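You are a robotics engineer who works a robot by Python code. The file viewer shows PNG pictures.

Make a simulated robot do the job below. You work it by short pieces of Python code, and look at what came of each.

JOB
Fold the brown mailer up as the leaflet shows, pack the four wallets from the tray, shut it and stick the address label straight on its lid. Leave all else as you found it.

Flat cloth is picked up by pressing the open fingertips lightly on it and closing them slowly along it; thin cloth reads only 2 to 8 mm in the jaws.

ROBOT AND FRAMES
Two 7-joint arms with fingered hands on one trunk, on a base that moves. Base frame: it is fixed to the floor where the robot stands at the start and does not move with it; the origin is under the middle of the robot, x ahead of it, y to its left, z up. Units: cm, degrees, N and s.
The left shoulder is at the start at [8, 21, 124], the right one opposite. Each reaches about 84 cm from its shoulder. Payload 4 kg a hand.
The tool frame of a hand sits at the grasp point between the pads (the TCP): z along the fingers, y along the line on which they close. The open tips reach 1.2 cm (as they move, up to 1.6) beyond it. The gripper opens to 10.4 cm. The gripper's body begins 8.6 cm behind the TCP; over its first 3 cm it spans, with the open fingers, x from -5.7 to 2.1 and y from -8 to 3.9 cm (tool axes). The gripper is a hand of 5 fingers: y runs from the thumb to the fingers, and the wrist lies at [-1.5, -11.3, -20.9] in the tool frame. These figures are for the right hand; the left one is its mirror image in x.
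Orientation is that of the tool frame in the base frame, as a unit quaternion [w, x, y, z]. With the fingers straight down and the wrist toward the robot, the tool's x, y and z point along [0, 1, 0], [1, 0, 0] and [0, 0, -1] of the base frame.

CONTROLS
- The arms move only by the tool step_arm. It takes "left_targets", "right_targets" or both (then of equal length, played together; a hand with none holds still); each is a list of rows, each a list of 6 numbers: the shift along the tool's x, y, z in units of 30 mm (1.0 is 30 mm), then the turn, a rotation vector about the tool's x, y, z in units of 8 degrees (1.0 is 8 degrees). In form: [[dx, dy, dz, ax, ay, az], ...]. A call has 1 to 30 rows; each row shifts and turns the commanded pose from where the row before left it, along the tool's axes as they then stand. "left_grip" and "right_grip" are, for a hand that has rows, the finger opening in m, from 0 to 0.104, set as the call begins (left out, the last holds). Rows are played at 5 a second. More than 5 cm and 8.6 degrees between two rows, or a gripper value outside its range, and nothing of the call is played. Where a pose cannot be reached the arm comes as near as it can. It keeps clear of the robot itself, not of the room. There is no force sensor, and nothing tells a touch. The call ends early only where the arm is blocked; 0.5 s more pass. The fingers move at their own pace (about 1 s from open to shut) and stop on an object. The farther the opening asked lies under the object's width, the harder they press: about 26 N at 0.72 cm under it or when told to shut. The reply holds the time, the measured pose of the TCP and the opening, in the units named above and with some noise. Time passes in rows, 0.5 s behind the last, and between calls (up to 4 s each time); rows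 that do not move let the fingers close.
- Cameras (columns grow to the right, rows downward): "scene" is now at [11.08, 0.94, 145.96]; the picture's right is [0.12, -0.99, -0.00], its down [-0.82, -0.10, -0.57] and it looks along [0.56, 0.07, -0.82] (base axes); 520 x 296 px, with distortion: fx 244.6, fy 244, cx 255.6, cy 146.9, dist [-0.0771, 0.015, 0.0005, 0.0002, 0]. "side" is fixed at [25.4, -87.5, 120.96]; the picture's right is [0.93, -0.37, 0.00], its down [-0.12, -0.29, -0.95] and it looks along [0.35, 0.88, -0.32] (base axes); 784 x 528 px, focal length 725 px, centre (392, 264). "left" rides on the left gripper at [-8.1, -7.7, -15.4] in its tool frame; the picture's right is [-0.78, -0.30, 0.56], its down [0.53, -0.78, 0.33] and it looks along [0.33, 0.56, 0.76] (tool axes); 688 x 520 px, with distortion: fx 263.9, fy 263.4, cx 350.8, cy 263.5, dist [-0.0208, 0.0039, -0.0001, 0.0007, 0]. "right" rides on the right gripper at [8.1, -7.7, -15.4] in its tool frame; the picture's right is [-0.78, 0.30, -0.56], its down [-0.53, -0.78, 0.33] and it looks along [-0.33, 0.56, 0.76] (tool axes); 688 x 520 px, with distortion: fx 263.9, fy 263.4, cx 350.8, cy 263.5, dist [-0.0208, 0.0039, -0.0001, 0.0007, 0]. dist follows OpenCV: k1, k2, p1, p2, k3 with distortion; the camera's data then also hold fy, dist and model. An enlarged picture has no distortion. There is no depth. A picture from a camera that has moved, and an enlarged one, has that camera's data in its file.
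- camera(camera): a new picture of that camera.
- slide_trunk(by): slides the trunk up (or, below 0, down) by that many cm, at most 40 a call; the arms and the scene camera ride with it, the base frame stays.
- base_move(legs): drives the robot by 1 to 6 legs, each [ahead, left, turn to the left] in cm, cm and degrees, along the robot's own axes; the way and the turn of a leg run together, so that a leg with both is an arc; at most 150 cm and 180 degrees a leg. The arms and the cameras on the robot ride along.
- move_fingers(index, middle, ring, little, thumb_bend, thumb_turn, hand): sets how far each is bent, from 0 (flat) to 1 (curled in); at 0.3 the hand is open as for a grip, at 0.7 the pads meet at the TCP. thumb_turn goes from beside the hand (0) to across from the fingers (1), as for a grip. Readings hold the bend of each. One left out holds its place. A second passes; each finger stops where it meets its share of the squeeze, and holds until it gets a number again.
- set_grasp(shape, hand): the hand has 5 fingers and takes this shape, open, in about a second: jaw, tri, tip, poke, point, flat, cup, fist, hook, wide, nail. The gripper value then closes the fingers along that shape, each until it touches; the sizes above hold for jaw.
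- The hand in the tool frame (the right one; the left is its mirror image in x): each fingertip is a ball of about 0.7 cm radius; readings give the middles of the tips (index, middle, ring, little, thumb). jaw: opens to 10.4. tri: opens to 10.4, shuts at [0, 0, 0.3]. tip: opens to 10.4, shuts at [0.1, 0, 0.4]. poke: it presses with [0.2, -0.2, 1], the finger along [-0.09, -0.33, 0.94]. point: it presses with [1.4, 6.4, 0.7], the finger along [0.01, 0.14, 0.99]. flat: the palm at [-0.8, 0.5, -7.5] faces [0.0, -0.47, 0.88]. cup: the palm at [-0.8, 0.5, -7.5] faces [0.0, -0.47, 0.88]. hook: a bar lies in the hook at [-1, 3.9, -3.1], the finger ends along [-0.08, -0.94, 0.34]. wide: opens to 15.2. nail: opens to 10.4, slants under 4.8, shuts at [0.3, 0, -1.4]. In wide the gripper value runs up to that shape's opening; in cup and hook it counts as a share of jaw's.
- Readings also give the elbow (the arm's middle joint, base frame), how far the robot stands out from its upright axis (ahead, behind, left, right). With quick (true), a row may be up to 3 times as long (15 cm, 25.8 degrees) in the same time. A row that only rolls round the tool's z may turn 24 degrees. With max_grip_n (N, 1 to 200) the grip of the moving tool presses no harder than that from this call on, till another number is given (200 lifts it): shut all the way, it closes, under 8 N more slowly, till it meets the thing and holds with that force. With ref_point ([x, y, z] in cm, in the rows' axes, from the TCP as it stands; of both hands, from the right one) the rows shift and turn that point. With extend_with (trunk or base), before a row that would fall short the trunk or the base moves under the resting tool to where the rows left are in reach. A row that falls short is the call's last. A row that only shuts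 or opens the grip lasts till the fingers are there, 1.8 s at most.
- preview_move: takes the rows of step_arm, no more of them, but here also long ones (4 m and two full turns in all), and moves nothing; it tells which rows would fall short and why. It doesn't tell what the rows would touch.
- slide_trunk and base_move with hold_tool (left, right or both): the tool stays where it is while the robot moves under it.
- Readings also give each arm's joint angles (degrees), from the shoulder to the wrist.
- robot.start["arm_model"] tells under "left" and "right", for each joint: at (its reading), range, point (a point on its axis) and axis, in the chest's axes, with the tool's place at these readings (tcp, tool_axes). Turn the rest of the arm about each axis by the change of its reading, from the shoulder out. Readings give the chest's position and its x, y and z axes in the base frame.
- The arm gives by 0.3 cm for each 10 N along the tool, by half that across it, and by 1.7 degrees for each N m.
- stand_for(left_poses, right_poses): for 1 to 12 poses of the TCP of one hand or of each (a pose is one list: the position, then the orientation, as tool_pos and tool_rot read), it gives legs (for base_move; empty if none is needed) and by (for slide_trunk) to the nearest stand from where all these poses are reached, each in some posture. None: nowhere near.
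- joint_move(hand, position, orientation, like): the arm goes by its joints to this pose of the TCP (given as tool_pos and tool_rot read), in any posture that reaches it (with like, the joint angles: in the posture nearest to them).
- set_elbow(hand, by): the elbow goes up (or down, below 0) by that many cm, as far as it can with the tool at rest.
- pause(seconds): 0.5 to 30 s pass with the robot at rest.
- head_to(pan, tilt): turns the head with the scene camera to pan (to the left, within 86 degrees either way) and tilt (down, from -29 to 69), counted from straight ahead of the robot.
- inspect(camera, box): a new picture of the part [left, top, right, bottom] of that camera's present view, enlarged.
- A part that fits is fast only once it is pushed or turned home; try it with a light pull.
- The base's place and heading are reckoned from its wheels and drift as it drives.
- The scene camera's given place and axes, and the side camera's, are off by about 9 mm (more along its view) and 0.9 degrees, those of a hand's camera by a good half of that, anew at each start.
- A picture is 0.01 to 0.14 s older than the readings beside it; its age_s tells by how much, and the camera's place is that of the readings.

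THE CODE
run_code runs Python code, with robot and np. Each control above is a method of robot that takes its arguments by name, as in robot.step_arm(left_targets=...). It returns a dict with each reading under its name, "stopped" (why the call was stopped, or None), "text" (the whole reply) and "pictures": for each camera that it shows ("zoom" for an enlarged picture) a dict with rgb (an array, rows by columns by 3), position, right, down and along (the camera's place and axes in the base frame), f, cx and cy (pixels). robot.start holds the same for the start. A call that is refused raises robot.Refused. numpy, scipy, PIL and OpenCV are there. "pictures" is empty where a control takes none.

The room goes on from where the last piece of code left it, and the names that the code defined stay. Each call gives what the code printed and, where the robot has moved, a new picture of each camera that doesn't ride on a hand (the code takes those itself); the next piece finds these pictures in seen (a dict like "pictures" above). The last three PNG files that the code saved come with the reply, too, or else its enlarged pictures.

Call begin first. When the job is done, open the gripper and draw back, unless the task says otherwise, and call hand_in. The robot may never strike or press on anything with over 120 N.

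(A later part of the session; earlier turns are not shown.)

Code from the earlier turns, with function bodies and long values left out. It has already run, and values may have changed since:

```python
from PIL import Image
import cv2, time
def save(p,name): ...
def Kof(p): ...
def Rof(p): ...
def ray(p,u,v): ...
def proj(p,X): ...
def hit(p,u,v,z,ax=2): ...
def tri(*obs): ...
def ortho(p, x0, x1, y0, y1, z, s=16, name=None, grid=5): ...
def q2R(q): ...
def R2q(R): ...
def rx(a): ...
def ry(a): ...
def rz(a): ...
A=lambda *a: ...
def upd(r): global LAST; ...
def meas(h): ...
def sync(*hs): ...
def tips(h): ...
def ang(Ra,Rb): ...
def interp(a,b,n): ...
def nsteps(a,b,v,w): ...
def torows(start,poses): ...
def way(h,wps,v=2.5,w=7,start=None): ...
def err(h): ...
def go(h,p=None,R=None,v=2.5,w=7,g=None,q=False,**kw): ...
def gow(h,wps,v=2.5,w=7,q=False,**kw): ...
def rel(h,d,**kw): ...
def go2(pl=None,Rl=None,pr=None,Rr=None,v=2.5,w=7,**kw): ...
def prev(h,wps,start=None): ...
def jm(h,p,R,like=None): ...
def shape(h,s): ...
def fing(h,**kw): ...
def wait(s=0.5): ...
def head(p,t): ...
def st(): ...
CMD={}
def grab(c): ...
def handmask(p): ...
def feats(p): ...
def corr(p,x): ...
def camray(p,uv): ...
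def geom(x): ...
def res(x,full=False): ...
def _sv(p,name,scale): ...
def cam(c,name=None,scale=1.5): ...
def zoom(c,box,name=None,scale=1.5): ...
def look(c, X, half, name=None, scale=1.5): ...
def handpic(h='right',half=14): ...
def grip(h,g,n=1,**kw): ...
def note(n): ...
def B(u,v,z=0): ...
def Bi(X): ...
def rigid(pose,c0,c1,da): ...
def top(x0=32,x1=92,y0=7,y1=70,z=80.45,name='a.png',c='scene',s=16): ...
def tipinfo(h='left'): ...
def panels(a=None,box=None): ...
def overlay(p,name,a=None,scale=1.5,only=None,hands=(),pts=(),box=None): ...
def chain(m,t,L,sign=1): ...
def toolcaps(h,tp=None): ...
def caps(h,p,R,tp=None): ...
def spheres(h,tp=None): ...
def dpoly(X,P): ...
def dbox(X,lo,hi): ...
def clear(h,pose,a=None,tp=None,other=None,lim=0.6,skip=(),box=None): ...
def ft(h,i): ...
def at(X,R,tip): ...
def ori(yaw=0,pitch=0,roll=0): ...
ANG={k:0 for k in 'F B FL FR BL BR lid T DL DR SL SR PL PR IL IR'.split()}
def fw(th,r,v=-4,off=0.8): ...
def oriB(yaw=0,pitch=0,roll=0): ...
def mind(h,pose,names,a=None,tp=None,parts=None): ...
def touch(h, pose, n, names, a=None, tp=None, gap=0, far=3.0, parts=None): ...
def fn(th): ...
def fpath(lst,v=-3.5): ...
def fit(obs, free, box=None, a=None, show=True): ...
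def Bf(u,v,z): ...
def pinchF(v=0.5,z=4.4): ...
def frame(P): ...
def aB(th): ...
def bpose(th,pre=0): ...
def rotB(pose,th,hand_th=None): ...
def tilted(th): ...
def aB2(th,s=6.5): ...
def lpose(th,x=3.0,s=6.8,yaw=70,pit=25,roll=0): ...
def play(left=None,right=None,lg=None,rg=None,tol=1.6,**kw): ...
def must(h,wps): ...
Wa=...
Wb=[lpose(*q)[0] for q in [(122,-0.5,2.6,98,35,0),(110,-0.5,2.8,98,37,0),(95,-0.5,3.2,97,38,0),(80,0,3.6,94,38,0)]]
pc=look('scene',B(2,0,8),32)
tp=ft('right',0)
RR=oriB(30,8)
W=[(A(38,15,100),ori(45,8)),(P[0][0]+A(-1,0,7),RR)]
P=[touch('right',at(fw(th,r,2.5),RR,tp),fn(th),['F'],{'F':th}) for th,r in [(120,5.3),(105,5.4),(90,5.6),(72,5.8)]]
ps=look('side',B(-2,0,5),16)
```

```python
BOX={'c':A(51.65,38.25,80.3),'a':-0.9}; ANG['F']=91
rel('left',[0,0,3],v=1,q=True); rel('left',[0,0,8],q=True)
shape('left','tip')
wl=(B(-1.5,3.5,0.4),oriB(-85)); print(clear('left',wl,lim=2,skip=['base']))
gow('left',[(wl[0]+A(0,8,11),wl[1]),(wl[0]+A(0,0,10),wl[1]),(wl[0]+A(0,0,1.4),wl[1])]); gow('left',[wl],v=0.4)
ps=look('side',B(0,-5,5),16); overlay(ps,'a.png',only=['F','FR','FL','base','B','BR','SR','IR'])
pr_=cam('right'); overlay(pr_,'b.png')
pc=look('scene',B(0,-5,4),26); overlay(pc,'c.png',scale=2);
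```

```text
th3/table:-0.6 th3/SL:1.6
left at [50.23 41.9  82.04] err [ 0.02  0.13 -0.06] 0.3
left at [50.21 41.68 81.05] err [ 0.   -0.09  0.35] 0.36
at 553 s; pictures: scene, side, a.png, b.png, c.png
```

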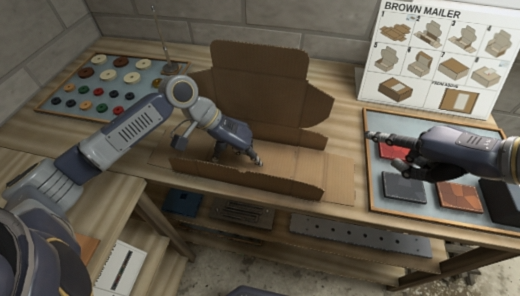

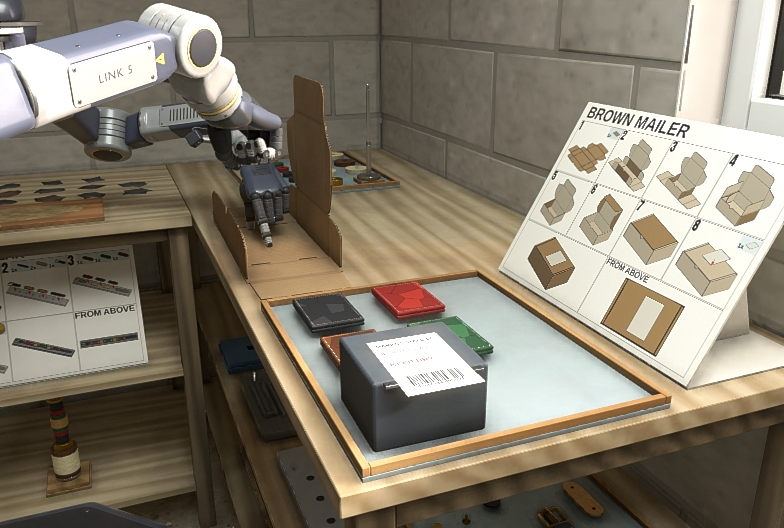

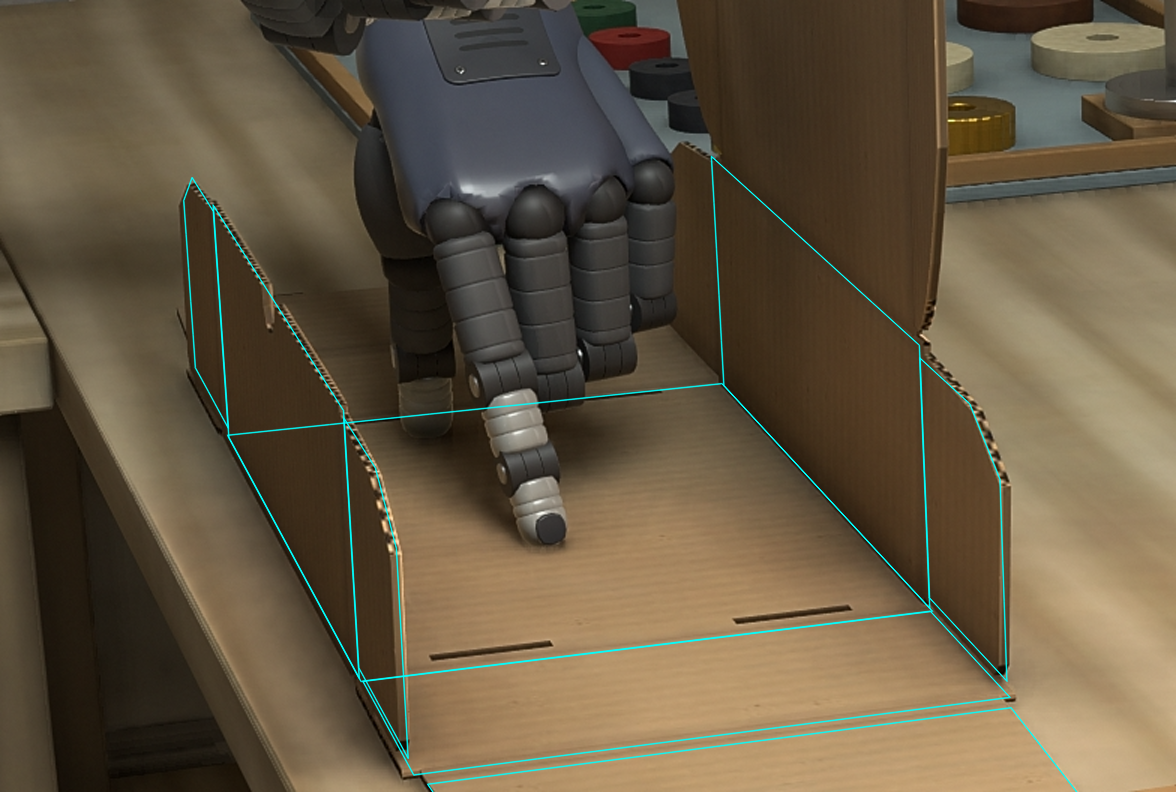

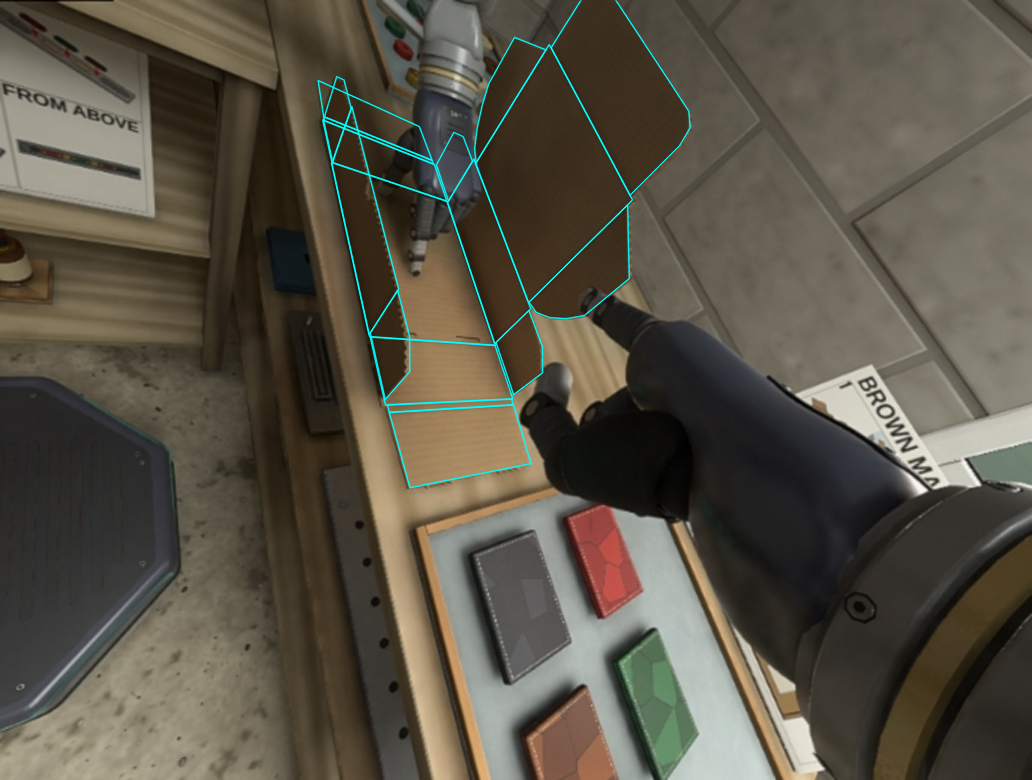

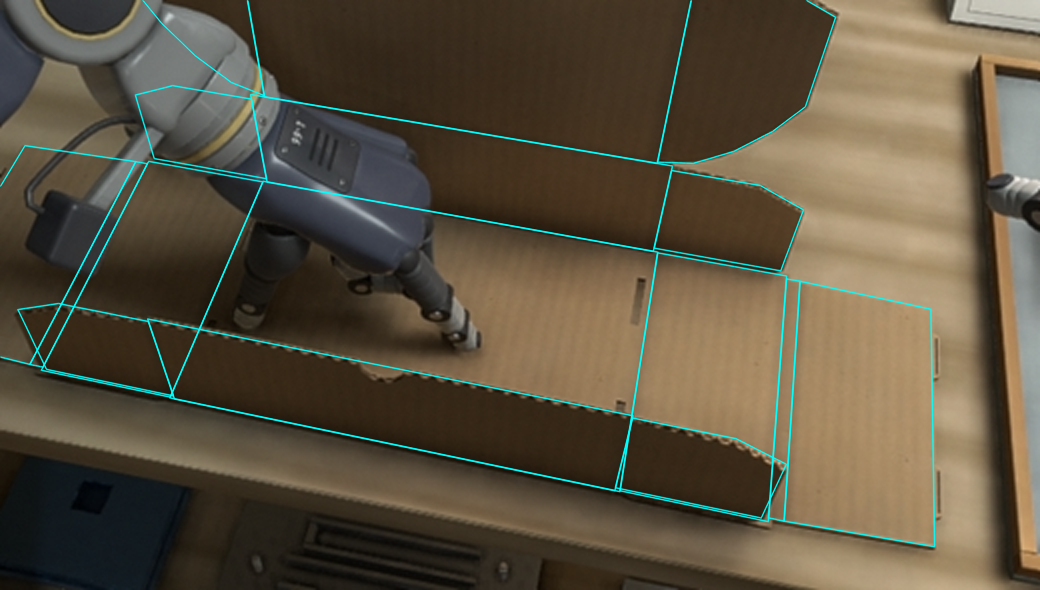

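```python
def ninw(name,a):
    a=dict(ANG,**a); P0=panels(a)[name]; a2=dict(a); a2[name]+=0.5; d=panels(a2)[name].mean(0)-P0.mean(0); 
    n=frame(P0)[1][:,2]; return n*np.sign(n@d)
def epose(h,name,th,r,z,yaw,pit,roll=0,fi=0,gap=0):
    a={name:th}; P=panels(a)[name]; ex=(P[1]-P[0])/np.linalg.norm(P[1]-P[0]); X=P[0]+ex*r; X[2]=80.3+z
    sg=1 if h=='right' else -1
    return touch(h,at(X,oriB(sg*yaw,pit,sg*roll),ft(h,fi)),-ninw(name,a),[name],a,far=2.0,gap=gap,parts=['ix'])
def report(h,name,L,oth):
    W=[]
    for q in L:
        w=epose(h,name,*q); W.append(w); print(q,Bi(w[0]+w[1]@ft(h,0)),clear(h,w,{name:q[0]},other=CMD[oth],lim=0.9))
    return W
LF=[(-15,5.6,3.8,45,5),(0,5.6,3.8,45,5),(20,5.6,3.8,48,5),(40,5.6,3.8,55,5),(60,5.6,3.8,62,5),(80,5.6,3.8,70,5),(100,5.6,3.8,80,5),(118,5.6,3.8,86,5),(135,5.6,3.8,90,5)]
WF=report('right','FR',LF,'left')
ANG['FR']=95
LB=[(-15,5.8,3.5,100,10),(0,5.8,3.5,100,10),(20,5.8,3.5,100,10),(40,5.8,3.7,95,8),(60,5.7,4,88,5),(80,5.6,4.4,78,0),(100,5.6,4.7,68,-3),(118,5.6,4.8,60,-5),(135,5.6,4.8,55,-5)]
WB=report('right','BR',LB,'left')
ANG['FR']=0
```

```text
(-15, 5.6, 3.8, 45, 5) [ -9.81 -16.77   3.81] ix3/FR:-0 ix2/FR:0.5
(0, 5.6, 3.8, 45, 5) [ -8.38 -17.15   3.81] ix3/FR:-0 ix2/FR:0.8
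(20, 5.6, 3.8, 48, 5) [ -6.43 -17.07   3.81] ix3/FR:0
(40, 5.6, 3.8, 55, 5) [ -4.62 -16.32   3.81] ix3/FR:-0
(60, 5.6, 3.8, 62, 5) [ -3.18 -15.02   3.81] ix3/FR:-0
(80, 5.6, 3.8, 70, 5) [ -2.27 -13.3    3.8 ] ix3/FR:-0
(100, 5.6, 3.8, 80, 5) [ -1.99 -11.38   3.8 ] ix3/FR:0
(118, 5.6, 3.8, 86, 5) [-2.31 -9.65  3.79] ix3/FR:0
(135, 5.6, 3.8, 90, 5) [-3.09 -8.19  3.79] ix3/FR:0 ix2/FR:0.7
(-15, 5.8, 3.5, 100, 10) [ 10.13 -16.89   3.51] ix2/BR:0 ix3/BR:0.1
(0, 5.8, 3.5, 100, 10) [  8.43 -17.35   3.5 ] ix3/BR:-0 ix2/BR:0.1
(20, 5.8, 3.5, 100, 10) [  6.4  -17.27   3.5 ] ix3/BR:-0 ix2/BR:0.6
(40, 5.8, 3.7, 95, 8) [  4.52 -16.5    3.7 ] ix3/BR:0 ix2/BR:0.8
(60, 5.7, 4, 88, 5) [  3.11 -15.08   4.  ] ix3/BR:-0
(80, 5.6, 4.4, 78, 0) [  2.27 -13.31   4.4 ] ix3/BR:0
(100, 5.6, 4.7, 68, -3) [  1.99 -11.37   4.7 ] ix3/BR:0 ix2/BR:0.9
(118, 5.6, 4.8, 60, -5) [ 2.32 -9.64  4.8 ] ix3/BR:-0 ix2/BR:0.8
(135, 5.6, 4.8, 55, -5) [ 3.11 -8.17  4.8 ] ix3/BR:0 ix2/BR:0.8
at 553 s; pictures: none, as the robot has not moved
```

```python
W0=[(WF[0][0]+A(0,0,8),WF[0][1]),WF[0]]
must('right',W0+WF)
gow('right',W0); gow('right',WF[1:],v=0.7,w=4); print(Bi(tips('right')[0]),err('left'))
pc=look('scene',B(0,-10,4),16); overlay(pc,'a.png',{'FR':135},scale=2)
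gow('right',[WF[7],WF[6],WF[5],WF[4]],v=1,w=5)
pc=look('scene',B(0,-10,4),16); overlay(pc,'b.png',{'FR':95},scale=2)
```

```text
right at [35.97 14.17 81.27] err [ 0.16 -0.14  0.27] 0.86
right at [49.61 20.69 81.24] err [ 0.07 -0.16  0.26] 0.33
[-2.8  -9.17  5.19] (array([ 0.02, -0.25,  0.53]), np.float64(0.79))
right at [44.85 14.33 81.22] err [-0.01 -0.26  0.22] 0.29
at 566 s; pictures: scene, side, a.png, b.png
```

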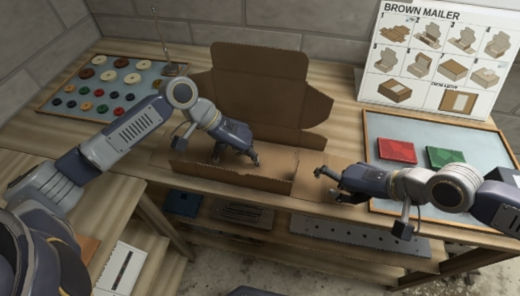

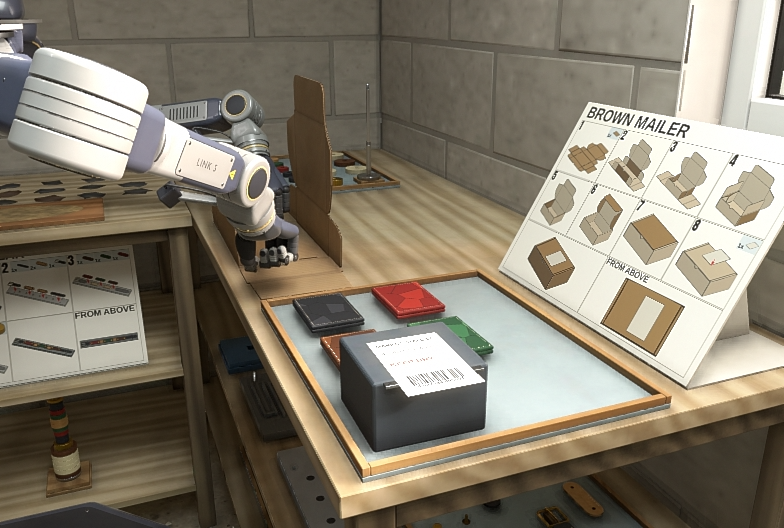

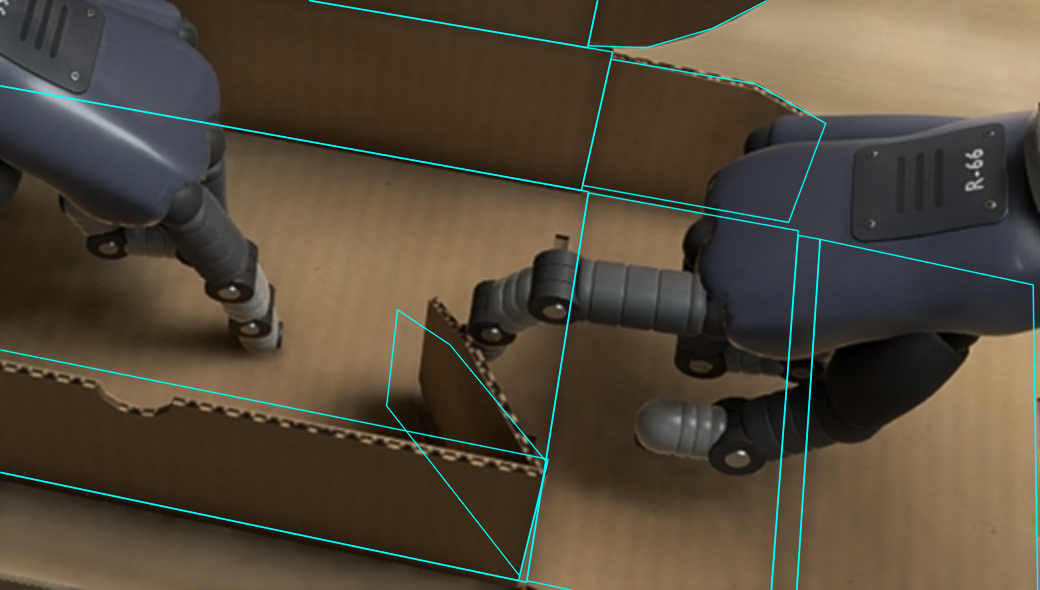

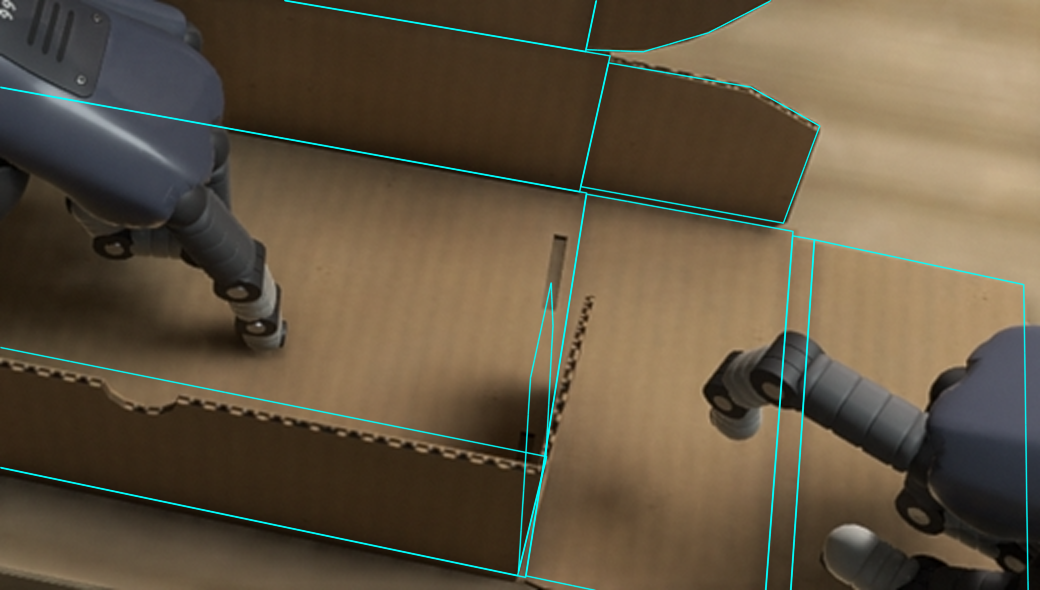

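```python
print(LAST['right_bend'],LAST['right_fingertips'])
fing('right',index=0.3); wait(); print(LAST['right_bend'],LAST['right_fingertips'][0])
fing('right',index=0.0); wait(); print(LAST['right_bend'],LAST['right_fingertips'][0])
shape('right','point'); wait(); print(LAST['right_bend'],LAST['right_fingertips'][0])
ANG.update(FR=85,F=87.5)
pc=look('scene',B(0,-14,4),16); overlay(pc,'b.png',scale=2,hands=['right'])
```

```text
[0.14, 1.0, 0.99, 0.99, 0.99, 0.86] [[0.88, 7.96, -3.39], [-0.92, -0.65, -5.83], [-2.4, -1.04, -6.07], [-3.71, -0.98, -6.52], [1.88, 3.12, -2.62]]
[0.33, 1.0, 0.99, 0.99, 0.99, 0.86] [0.63, 6.06, -0.38]
[0.01, 1.0, 0.99, 0.99, 0.99, 0.86] [1.12, 9.54, -2.38]
[0.28, 1.0, 1.0, 1.0, 0.99, 0.87] [1.45, 6.32, 0.0]
at 573 s; pictures: scene, side, b.png
```

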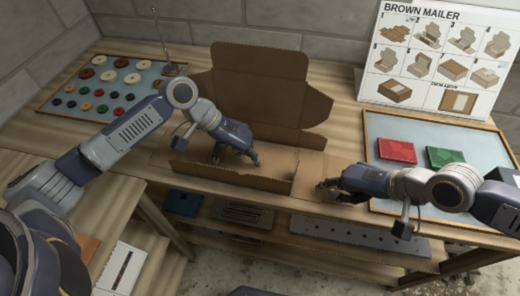

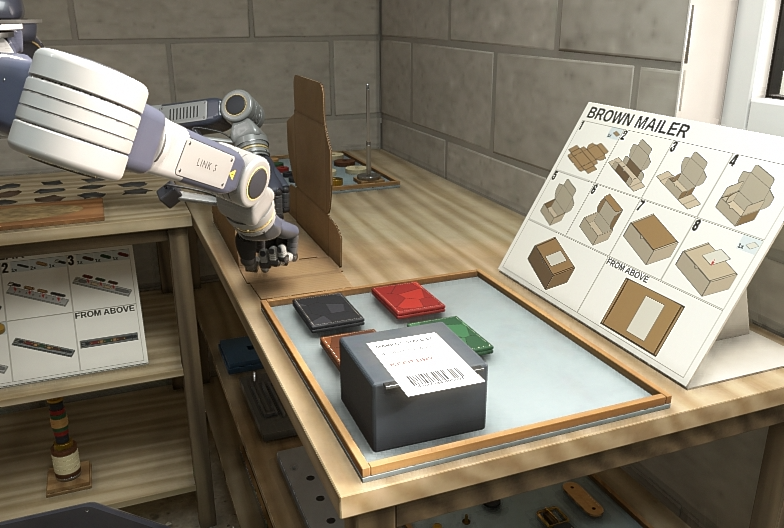

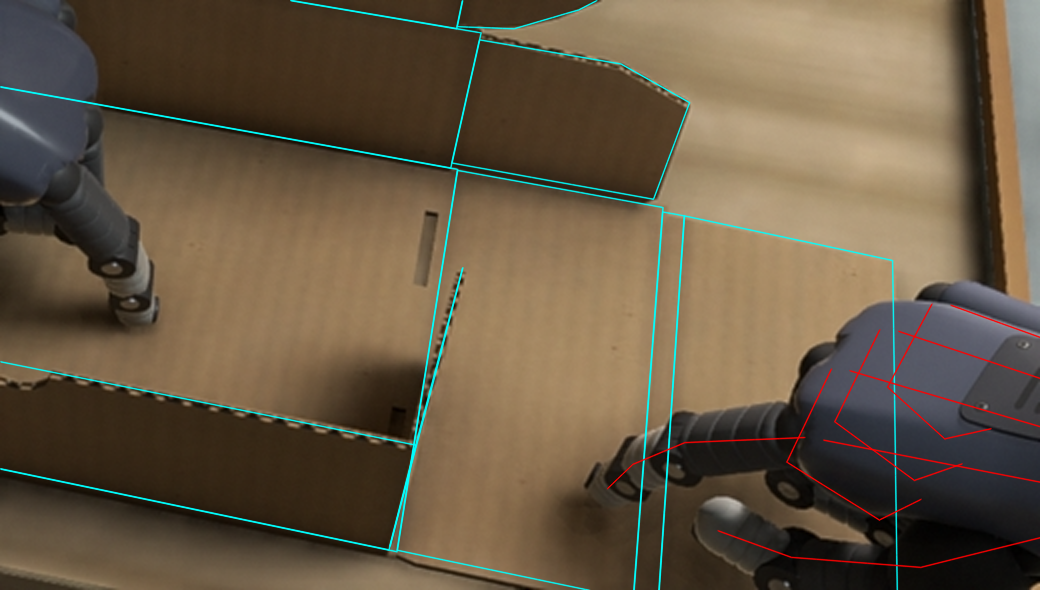

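```python
def earang(h,name):
    X=tips(h)[0]; best=None
    for th in np.arange(60,160,0.5):
        P=panels({name:th})[name]; n=ninw(name,{name:th}); d=(X-P[0])@n+0.78
        if best is None or abs(d)<best[0]: best=(abs(d),th)
    return best[1]
def pushear(h,name,L,oth,back):
    W=report(h,name,L,oth); must(h,W)
    gow(h,W[:1],q=True); gow(h,W[1:],v=0.7,w=4,q=True); a=earang(h,name); print('reached',a,LAST[h+'_fingertips'][0],err(oth))
    if a<L[-1][0]-2.5:
        w=epose(h,name,L[-1][0]+1,*L[-1][1:]); gow(h,[w],v=0.4,q=True); print('then',earang(h,name),LAST[h+'_fingertips'][0])
    pc=look('scene',panels()[name][0]+A(0,0,3),16); overlay(pc,'a.png',{name:L[-1][0]},scale=2)
    gow(h,[epose(h,name,*q) for q in L[::-1][1:] if q[0]>=back],v=1,w=5,q=True)
rel('right',[0,-2,1.5],q=True); fing('right',index=0.0); wait()
LF=[(70,5.6,4.2,70,10),(85,5.6,4.2,76,10),(100,5.6,4.2,84,10),(118,5.6,4.2,92,10),(133,5.6,4.2,98,10)]
pushear('right','FR',LF,'left',60)
pc=look('scene',B(0,-10,4),16); overlay(pc,'b.png',{'FR':93},scale=2)
```

```text
(70, 5.6, 4.2, 70, 10) [ -2.7  -14.27   4.19] ix3/FR:-0
(85, 5.6, 4.2, 76, 10) [ -2.16 -12.85   4.2 ] ix3/FR:0
(100, 5.6, 4.2, 84, 10) [ -2.02 -11.34   4.21] ix3/FR:0
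(118, 5.6, 4.2, 92, 10) [-2.38 -9.56  4.21] ix3/FR:0
(133, 5.6, 4.2, 98, 10) [-3.1  -8.24  4.22] ix3/FR:-0 ix2/FR:0.8
reached 141.5 [1.2, 10.08, -3.05] (array([ 0.04, -0.14,  0.55]), np.float64(0.74))
at 588 s; pictures: scene, side, a.png, b.png
```

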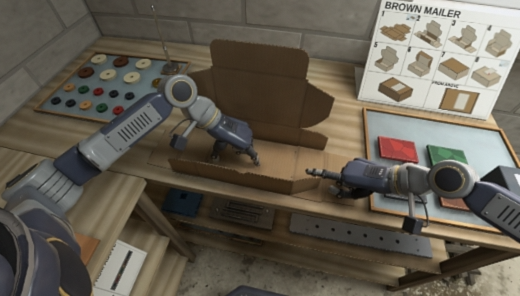

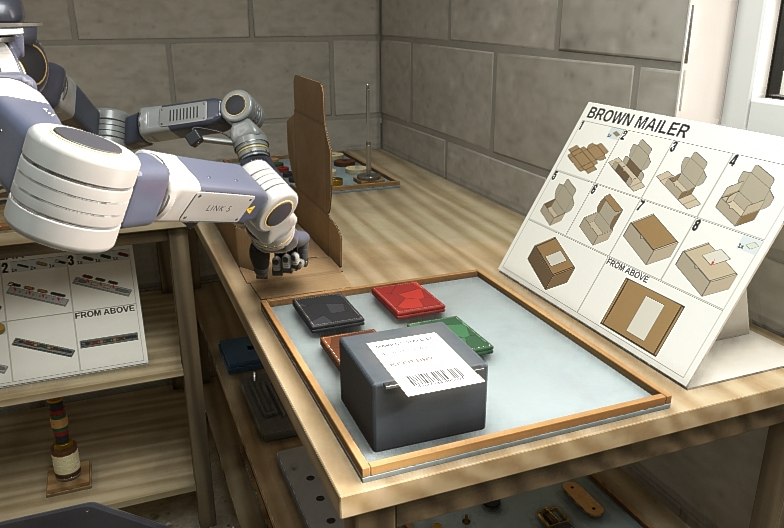

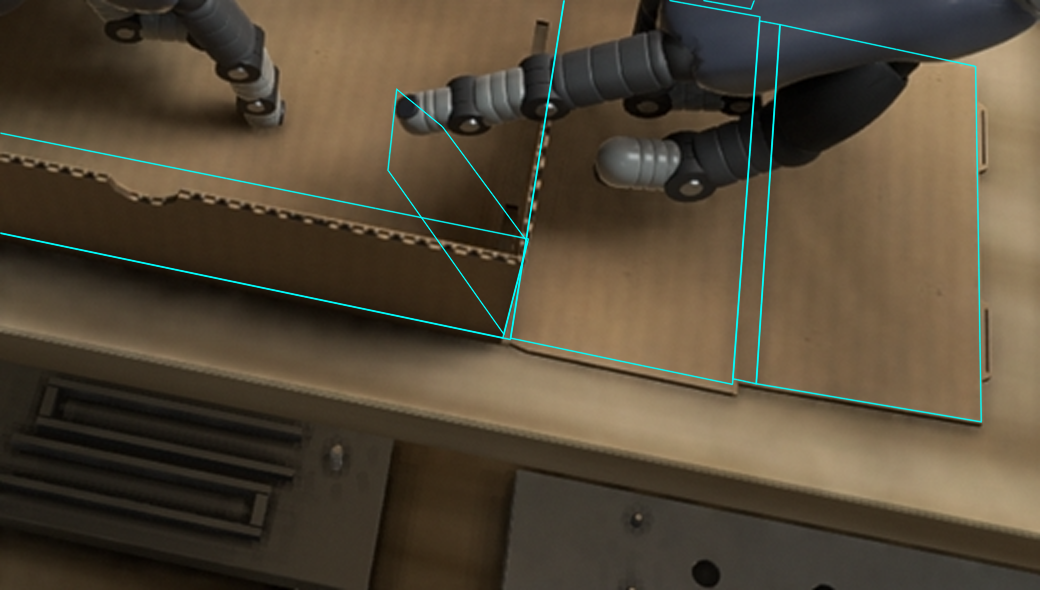

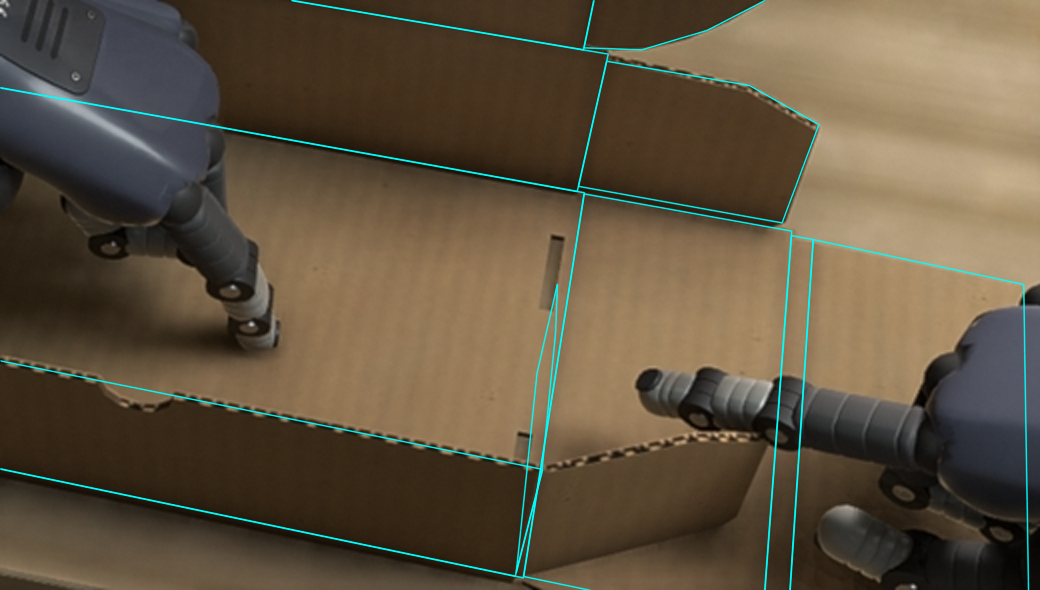

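```python
rel('right',[0,0,5],v=1); rel('right',[-2,-6,0],q=True)
pc=look('scene',B(-2,-10,4),16); overlay(pc,'b.png',{'FR':60},scale=2)
ps=look('side',B(-2,-10,5),12); overlay(ps,'a.png',{'FR':60},only=['F','FR','base','B','BR'])
pl_=look('left',B(-4,-10,4),10); overlay(pl_,'c.png',{'FR':60},only=['F','FR','base','B','BR'])
```

```text
right at [46.54 14.63 84.9 ] err [ 0.04 -0.19  0.17] 0.6
at 594 s; pictures: scene, side, b.png, a.png, c.png
```

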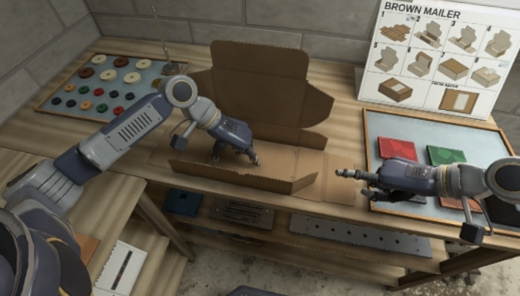

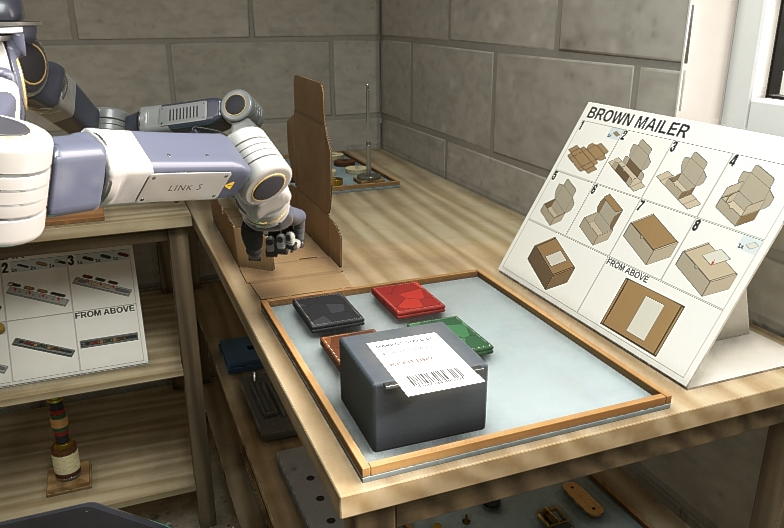

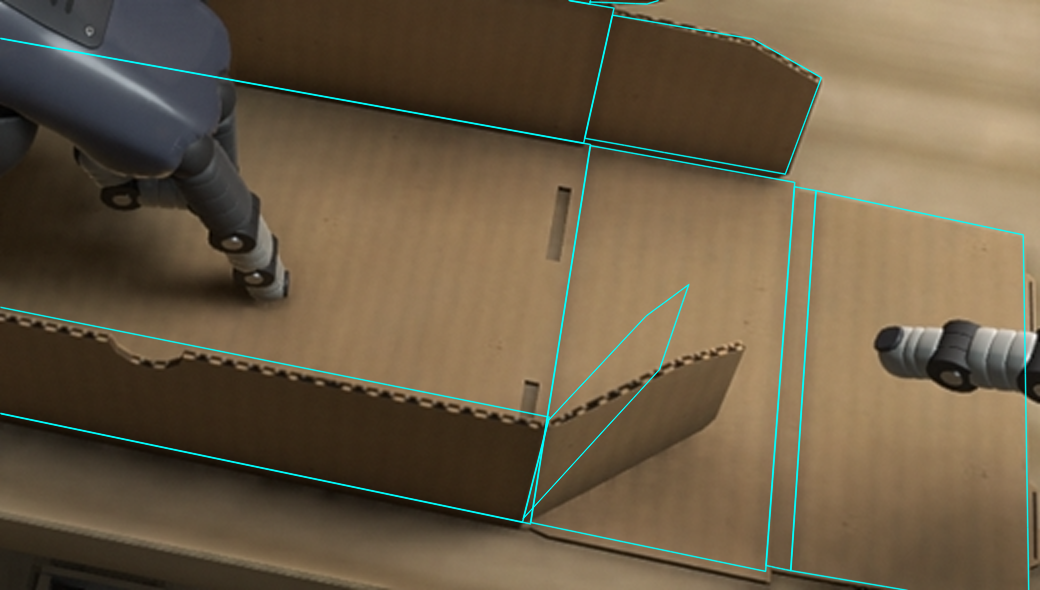

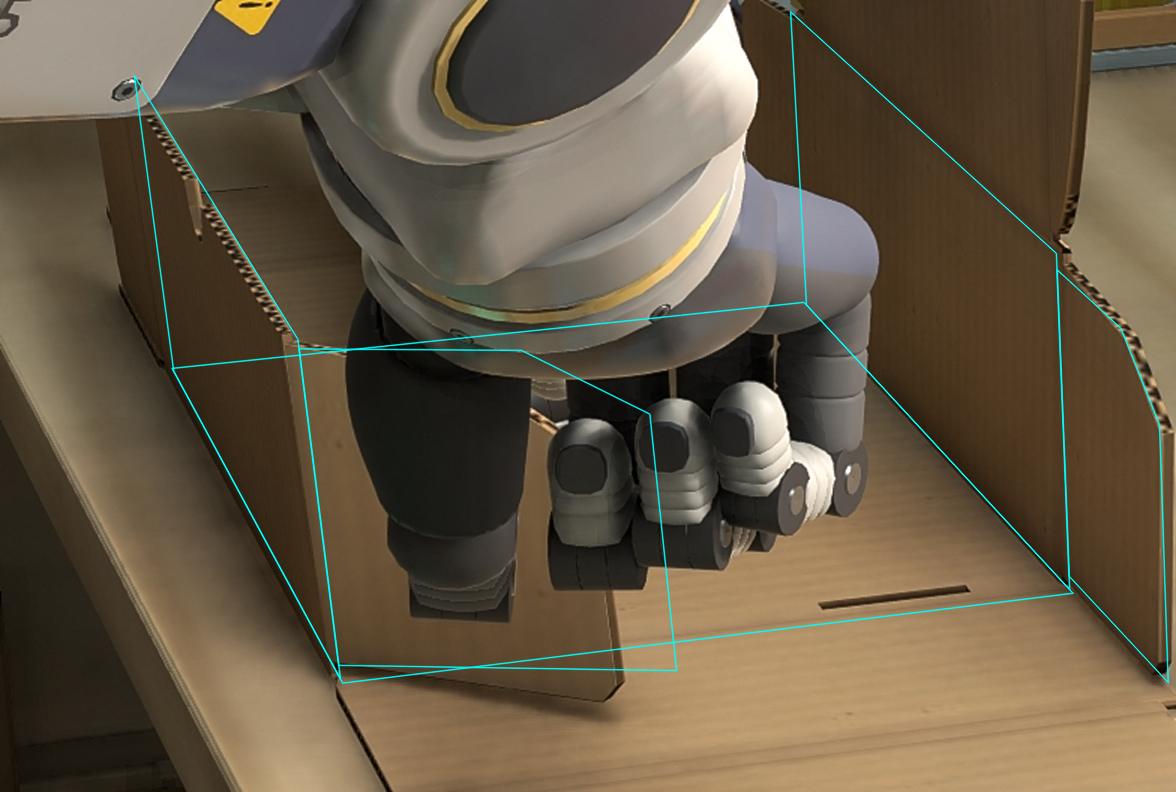

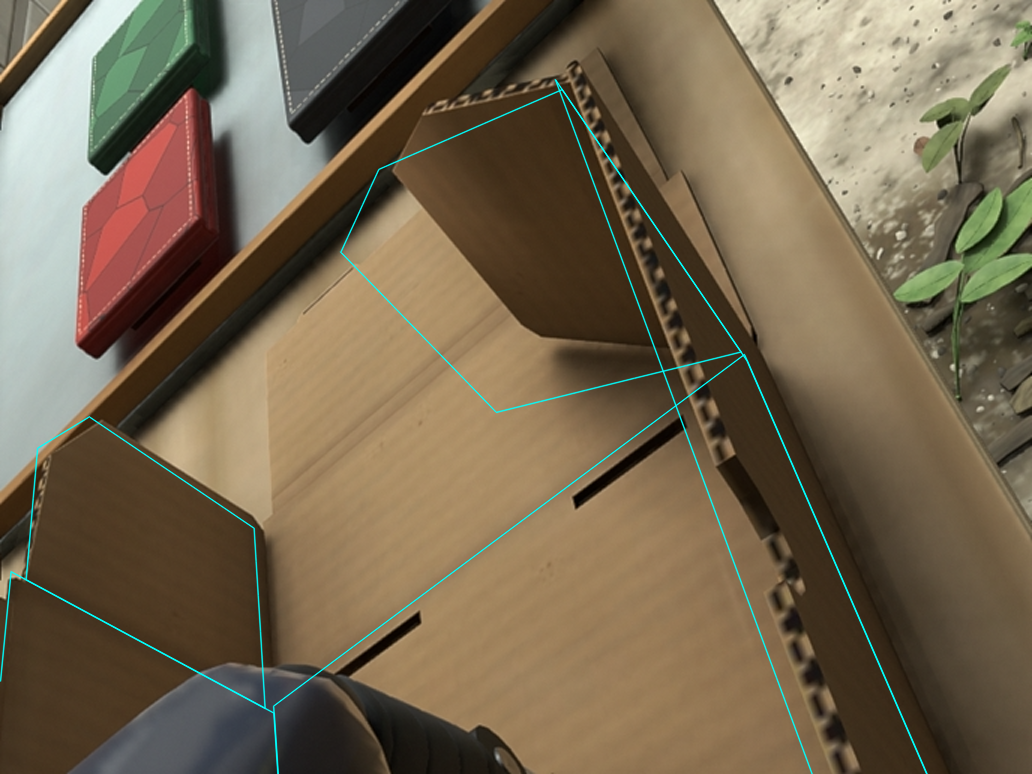

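```python
ANG.update(FR=42,F=85.5)
fing('right',index=0.0); wait(); print(LAST['right_fingertips'][0])
LF=[(25,5.2,3.2,50,3),(42,5.2,3.2,55,3),(60,5.2,3.2,62,3),(80,5.2,3.2,72,3),(100,5.2,3.2,84,3),(112,5.2,3.2,90,3),(122,5.2,3.2,96,3),(132,5.2,3.2,100,3)]
WF=report('right','FR',LF,'left')
gow('right',[(WF[0][0]+A(0,0,6),WF[0][1]),WF[0]])
ims=[]
def snap(name,th,c='left',X=None,half=9):
    p=look(c,B(-4,-10,4) if X is None else X,half); return cv2.resize(overlay(p,None,{name:th},only=[name,'F','base','B'],scale=1),(688,520))
gow('right',WF[1:5],v=0.6,w=4,q=True); print(earang('right','FR'),LAST['right_fingertips'][0],err('right')); ims.append(snap('FR',100))
for i in (5,6):
    gow('right',[WF[i]],v=0.4,w=4,q=True); print(earang('right','FR'),LAST['right_fingertips'][0],err('right')); ims.append(snap('FR',LF[i][0]))
ims.append(np.zeros_like(ims[0]))
Image.fromarray(np.vstack([np.hstack(ims[0:2]),np.hstack(ims[2:4])])).save('a.png')
```

```text
[1.29, 9.58, -2.44]
(25, 5.2, 3.2, 50, 3) [ -6.38 -16.68   3.13] ix3/FR:0 ix2/FR:0.8
(42, 5.2, 3.2, 55, 3) [ -4.91 -16.05   3.14] ix3/FR:0
(60, 5.2, 3.2, 62, 3) [ -3.63 -14.93   3.16] ix3/FR:0
(80, 5.2, 3.2, 72, 3) [ -2.71 -13.27   3.19] ix3/FR:0
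(100, 5.2, 3.2, 84, 3) [ -2.44 -11.4    3.21] ix3/FR:-0
(112, 5.2, 3.2, 90, 3) [ -2.6  -10.28   3.22] ix3/FR:-0
(122, 5.2, 3.2, 96, 3) [-2.91 -9.39  3.23] ix3/FR:0
(132, 5.2, 3.2, 100, 3) [-3.38 -8.57  3.24] ix3/FR:-0
right at [39.89 13.41 80.82] err [ 0.08 -0.28  0.33] 0.56
100.0 [1.08, 9.85, -2.6] (array([-0.06, -0.2 ,  0.22]), np.float64(0.57))
112.5 [0.48, 10.17, -3.32] (array([ 0.  , -0.11,  0.21]), np.float64(0.25))
122.5 [0.37, 10.26, -3.26] (array([ 0.1 , -0.05,  0.28]), np.float64(0.68))
at 614 s; pictures: scene, side, a.png
```

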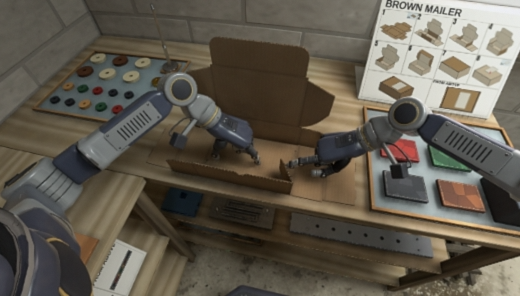

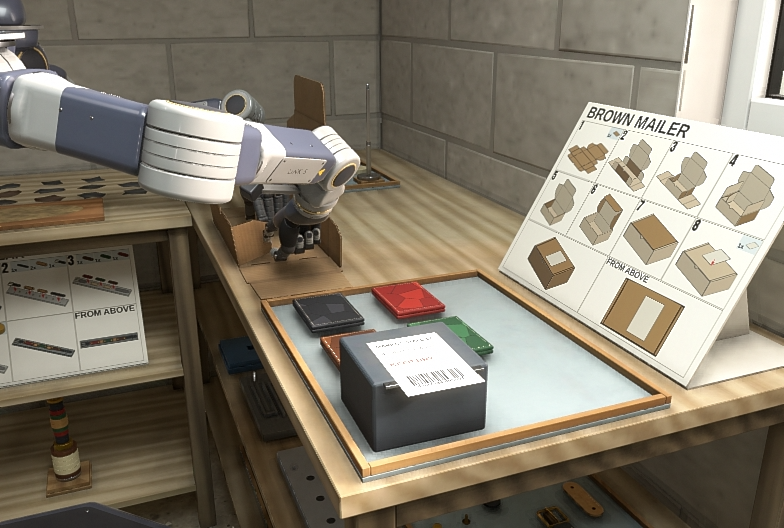

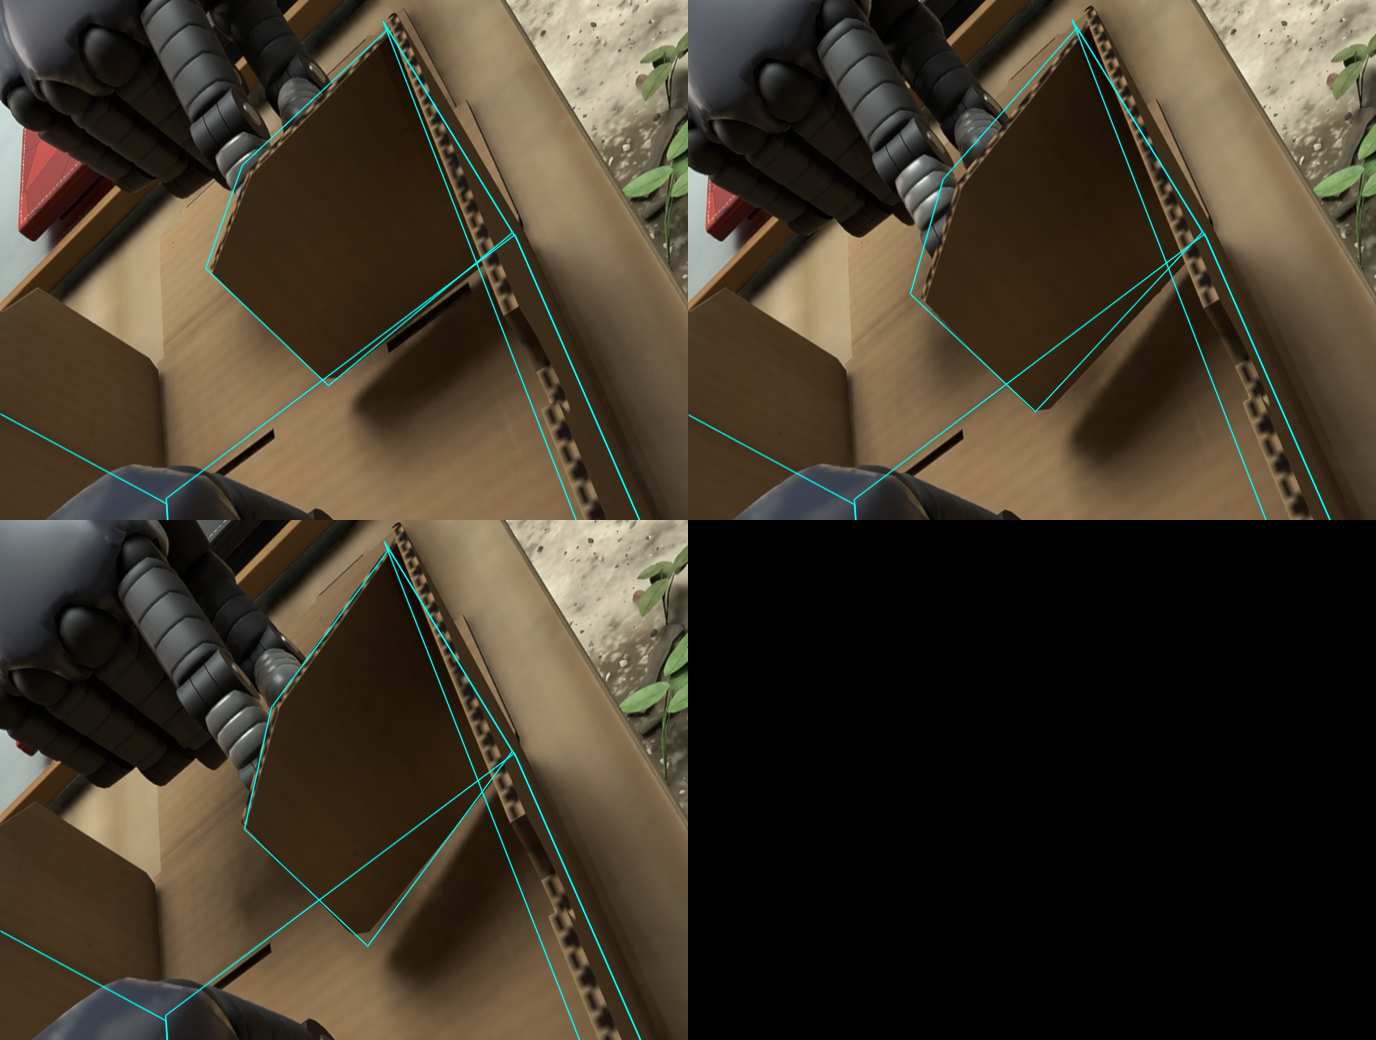

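```python
ims=[]
for th in (127,132):
    w=epose('right','FR',th,5.3,3.5,100,3); gow('right',[w],v=0.3,w=3,q=True); print(earang('right','FR'),Bi(tips('right')[0]),LAST['right_fingertips'][0],err('right')); ims.append(snap('FR',th))
gow('right',[epose('right','FR',th,5.3,3.5,yw,3) for th,yw in [(118,95),(100,88),(85,82),(70,78)]],v=0.8,q=True)
ims.append(snap('FR',92)); ims.append(snap('FR',92,'scene'))
Image.fromarray(np.vstack([np.hstack(ims[0:2]),np.hstack(ims[2:4])])).save('a.png')
```

```text
119.0 [ -4.18 -10.42   2.42] [1.85, 9.06, -1.87] (array([ 0.17, -0.14,  0.31]), np.float64(0.4))
131.5 [-3.31 -8.54  3.75] [1.87, 9.12, -1.9] (array([ 0.06, -0.09,  0.19]), np.float64(0.48))
at 627 s; pictures: scene, side, a.png
```

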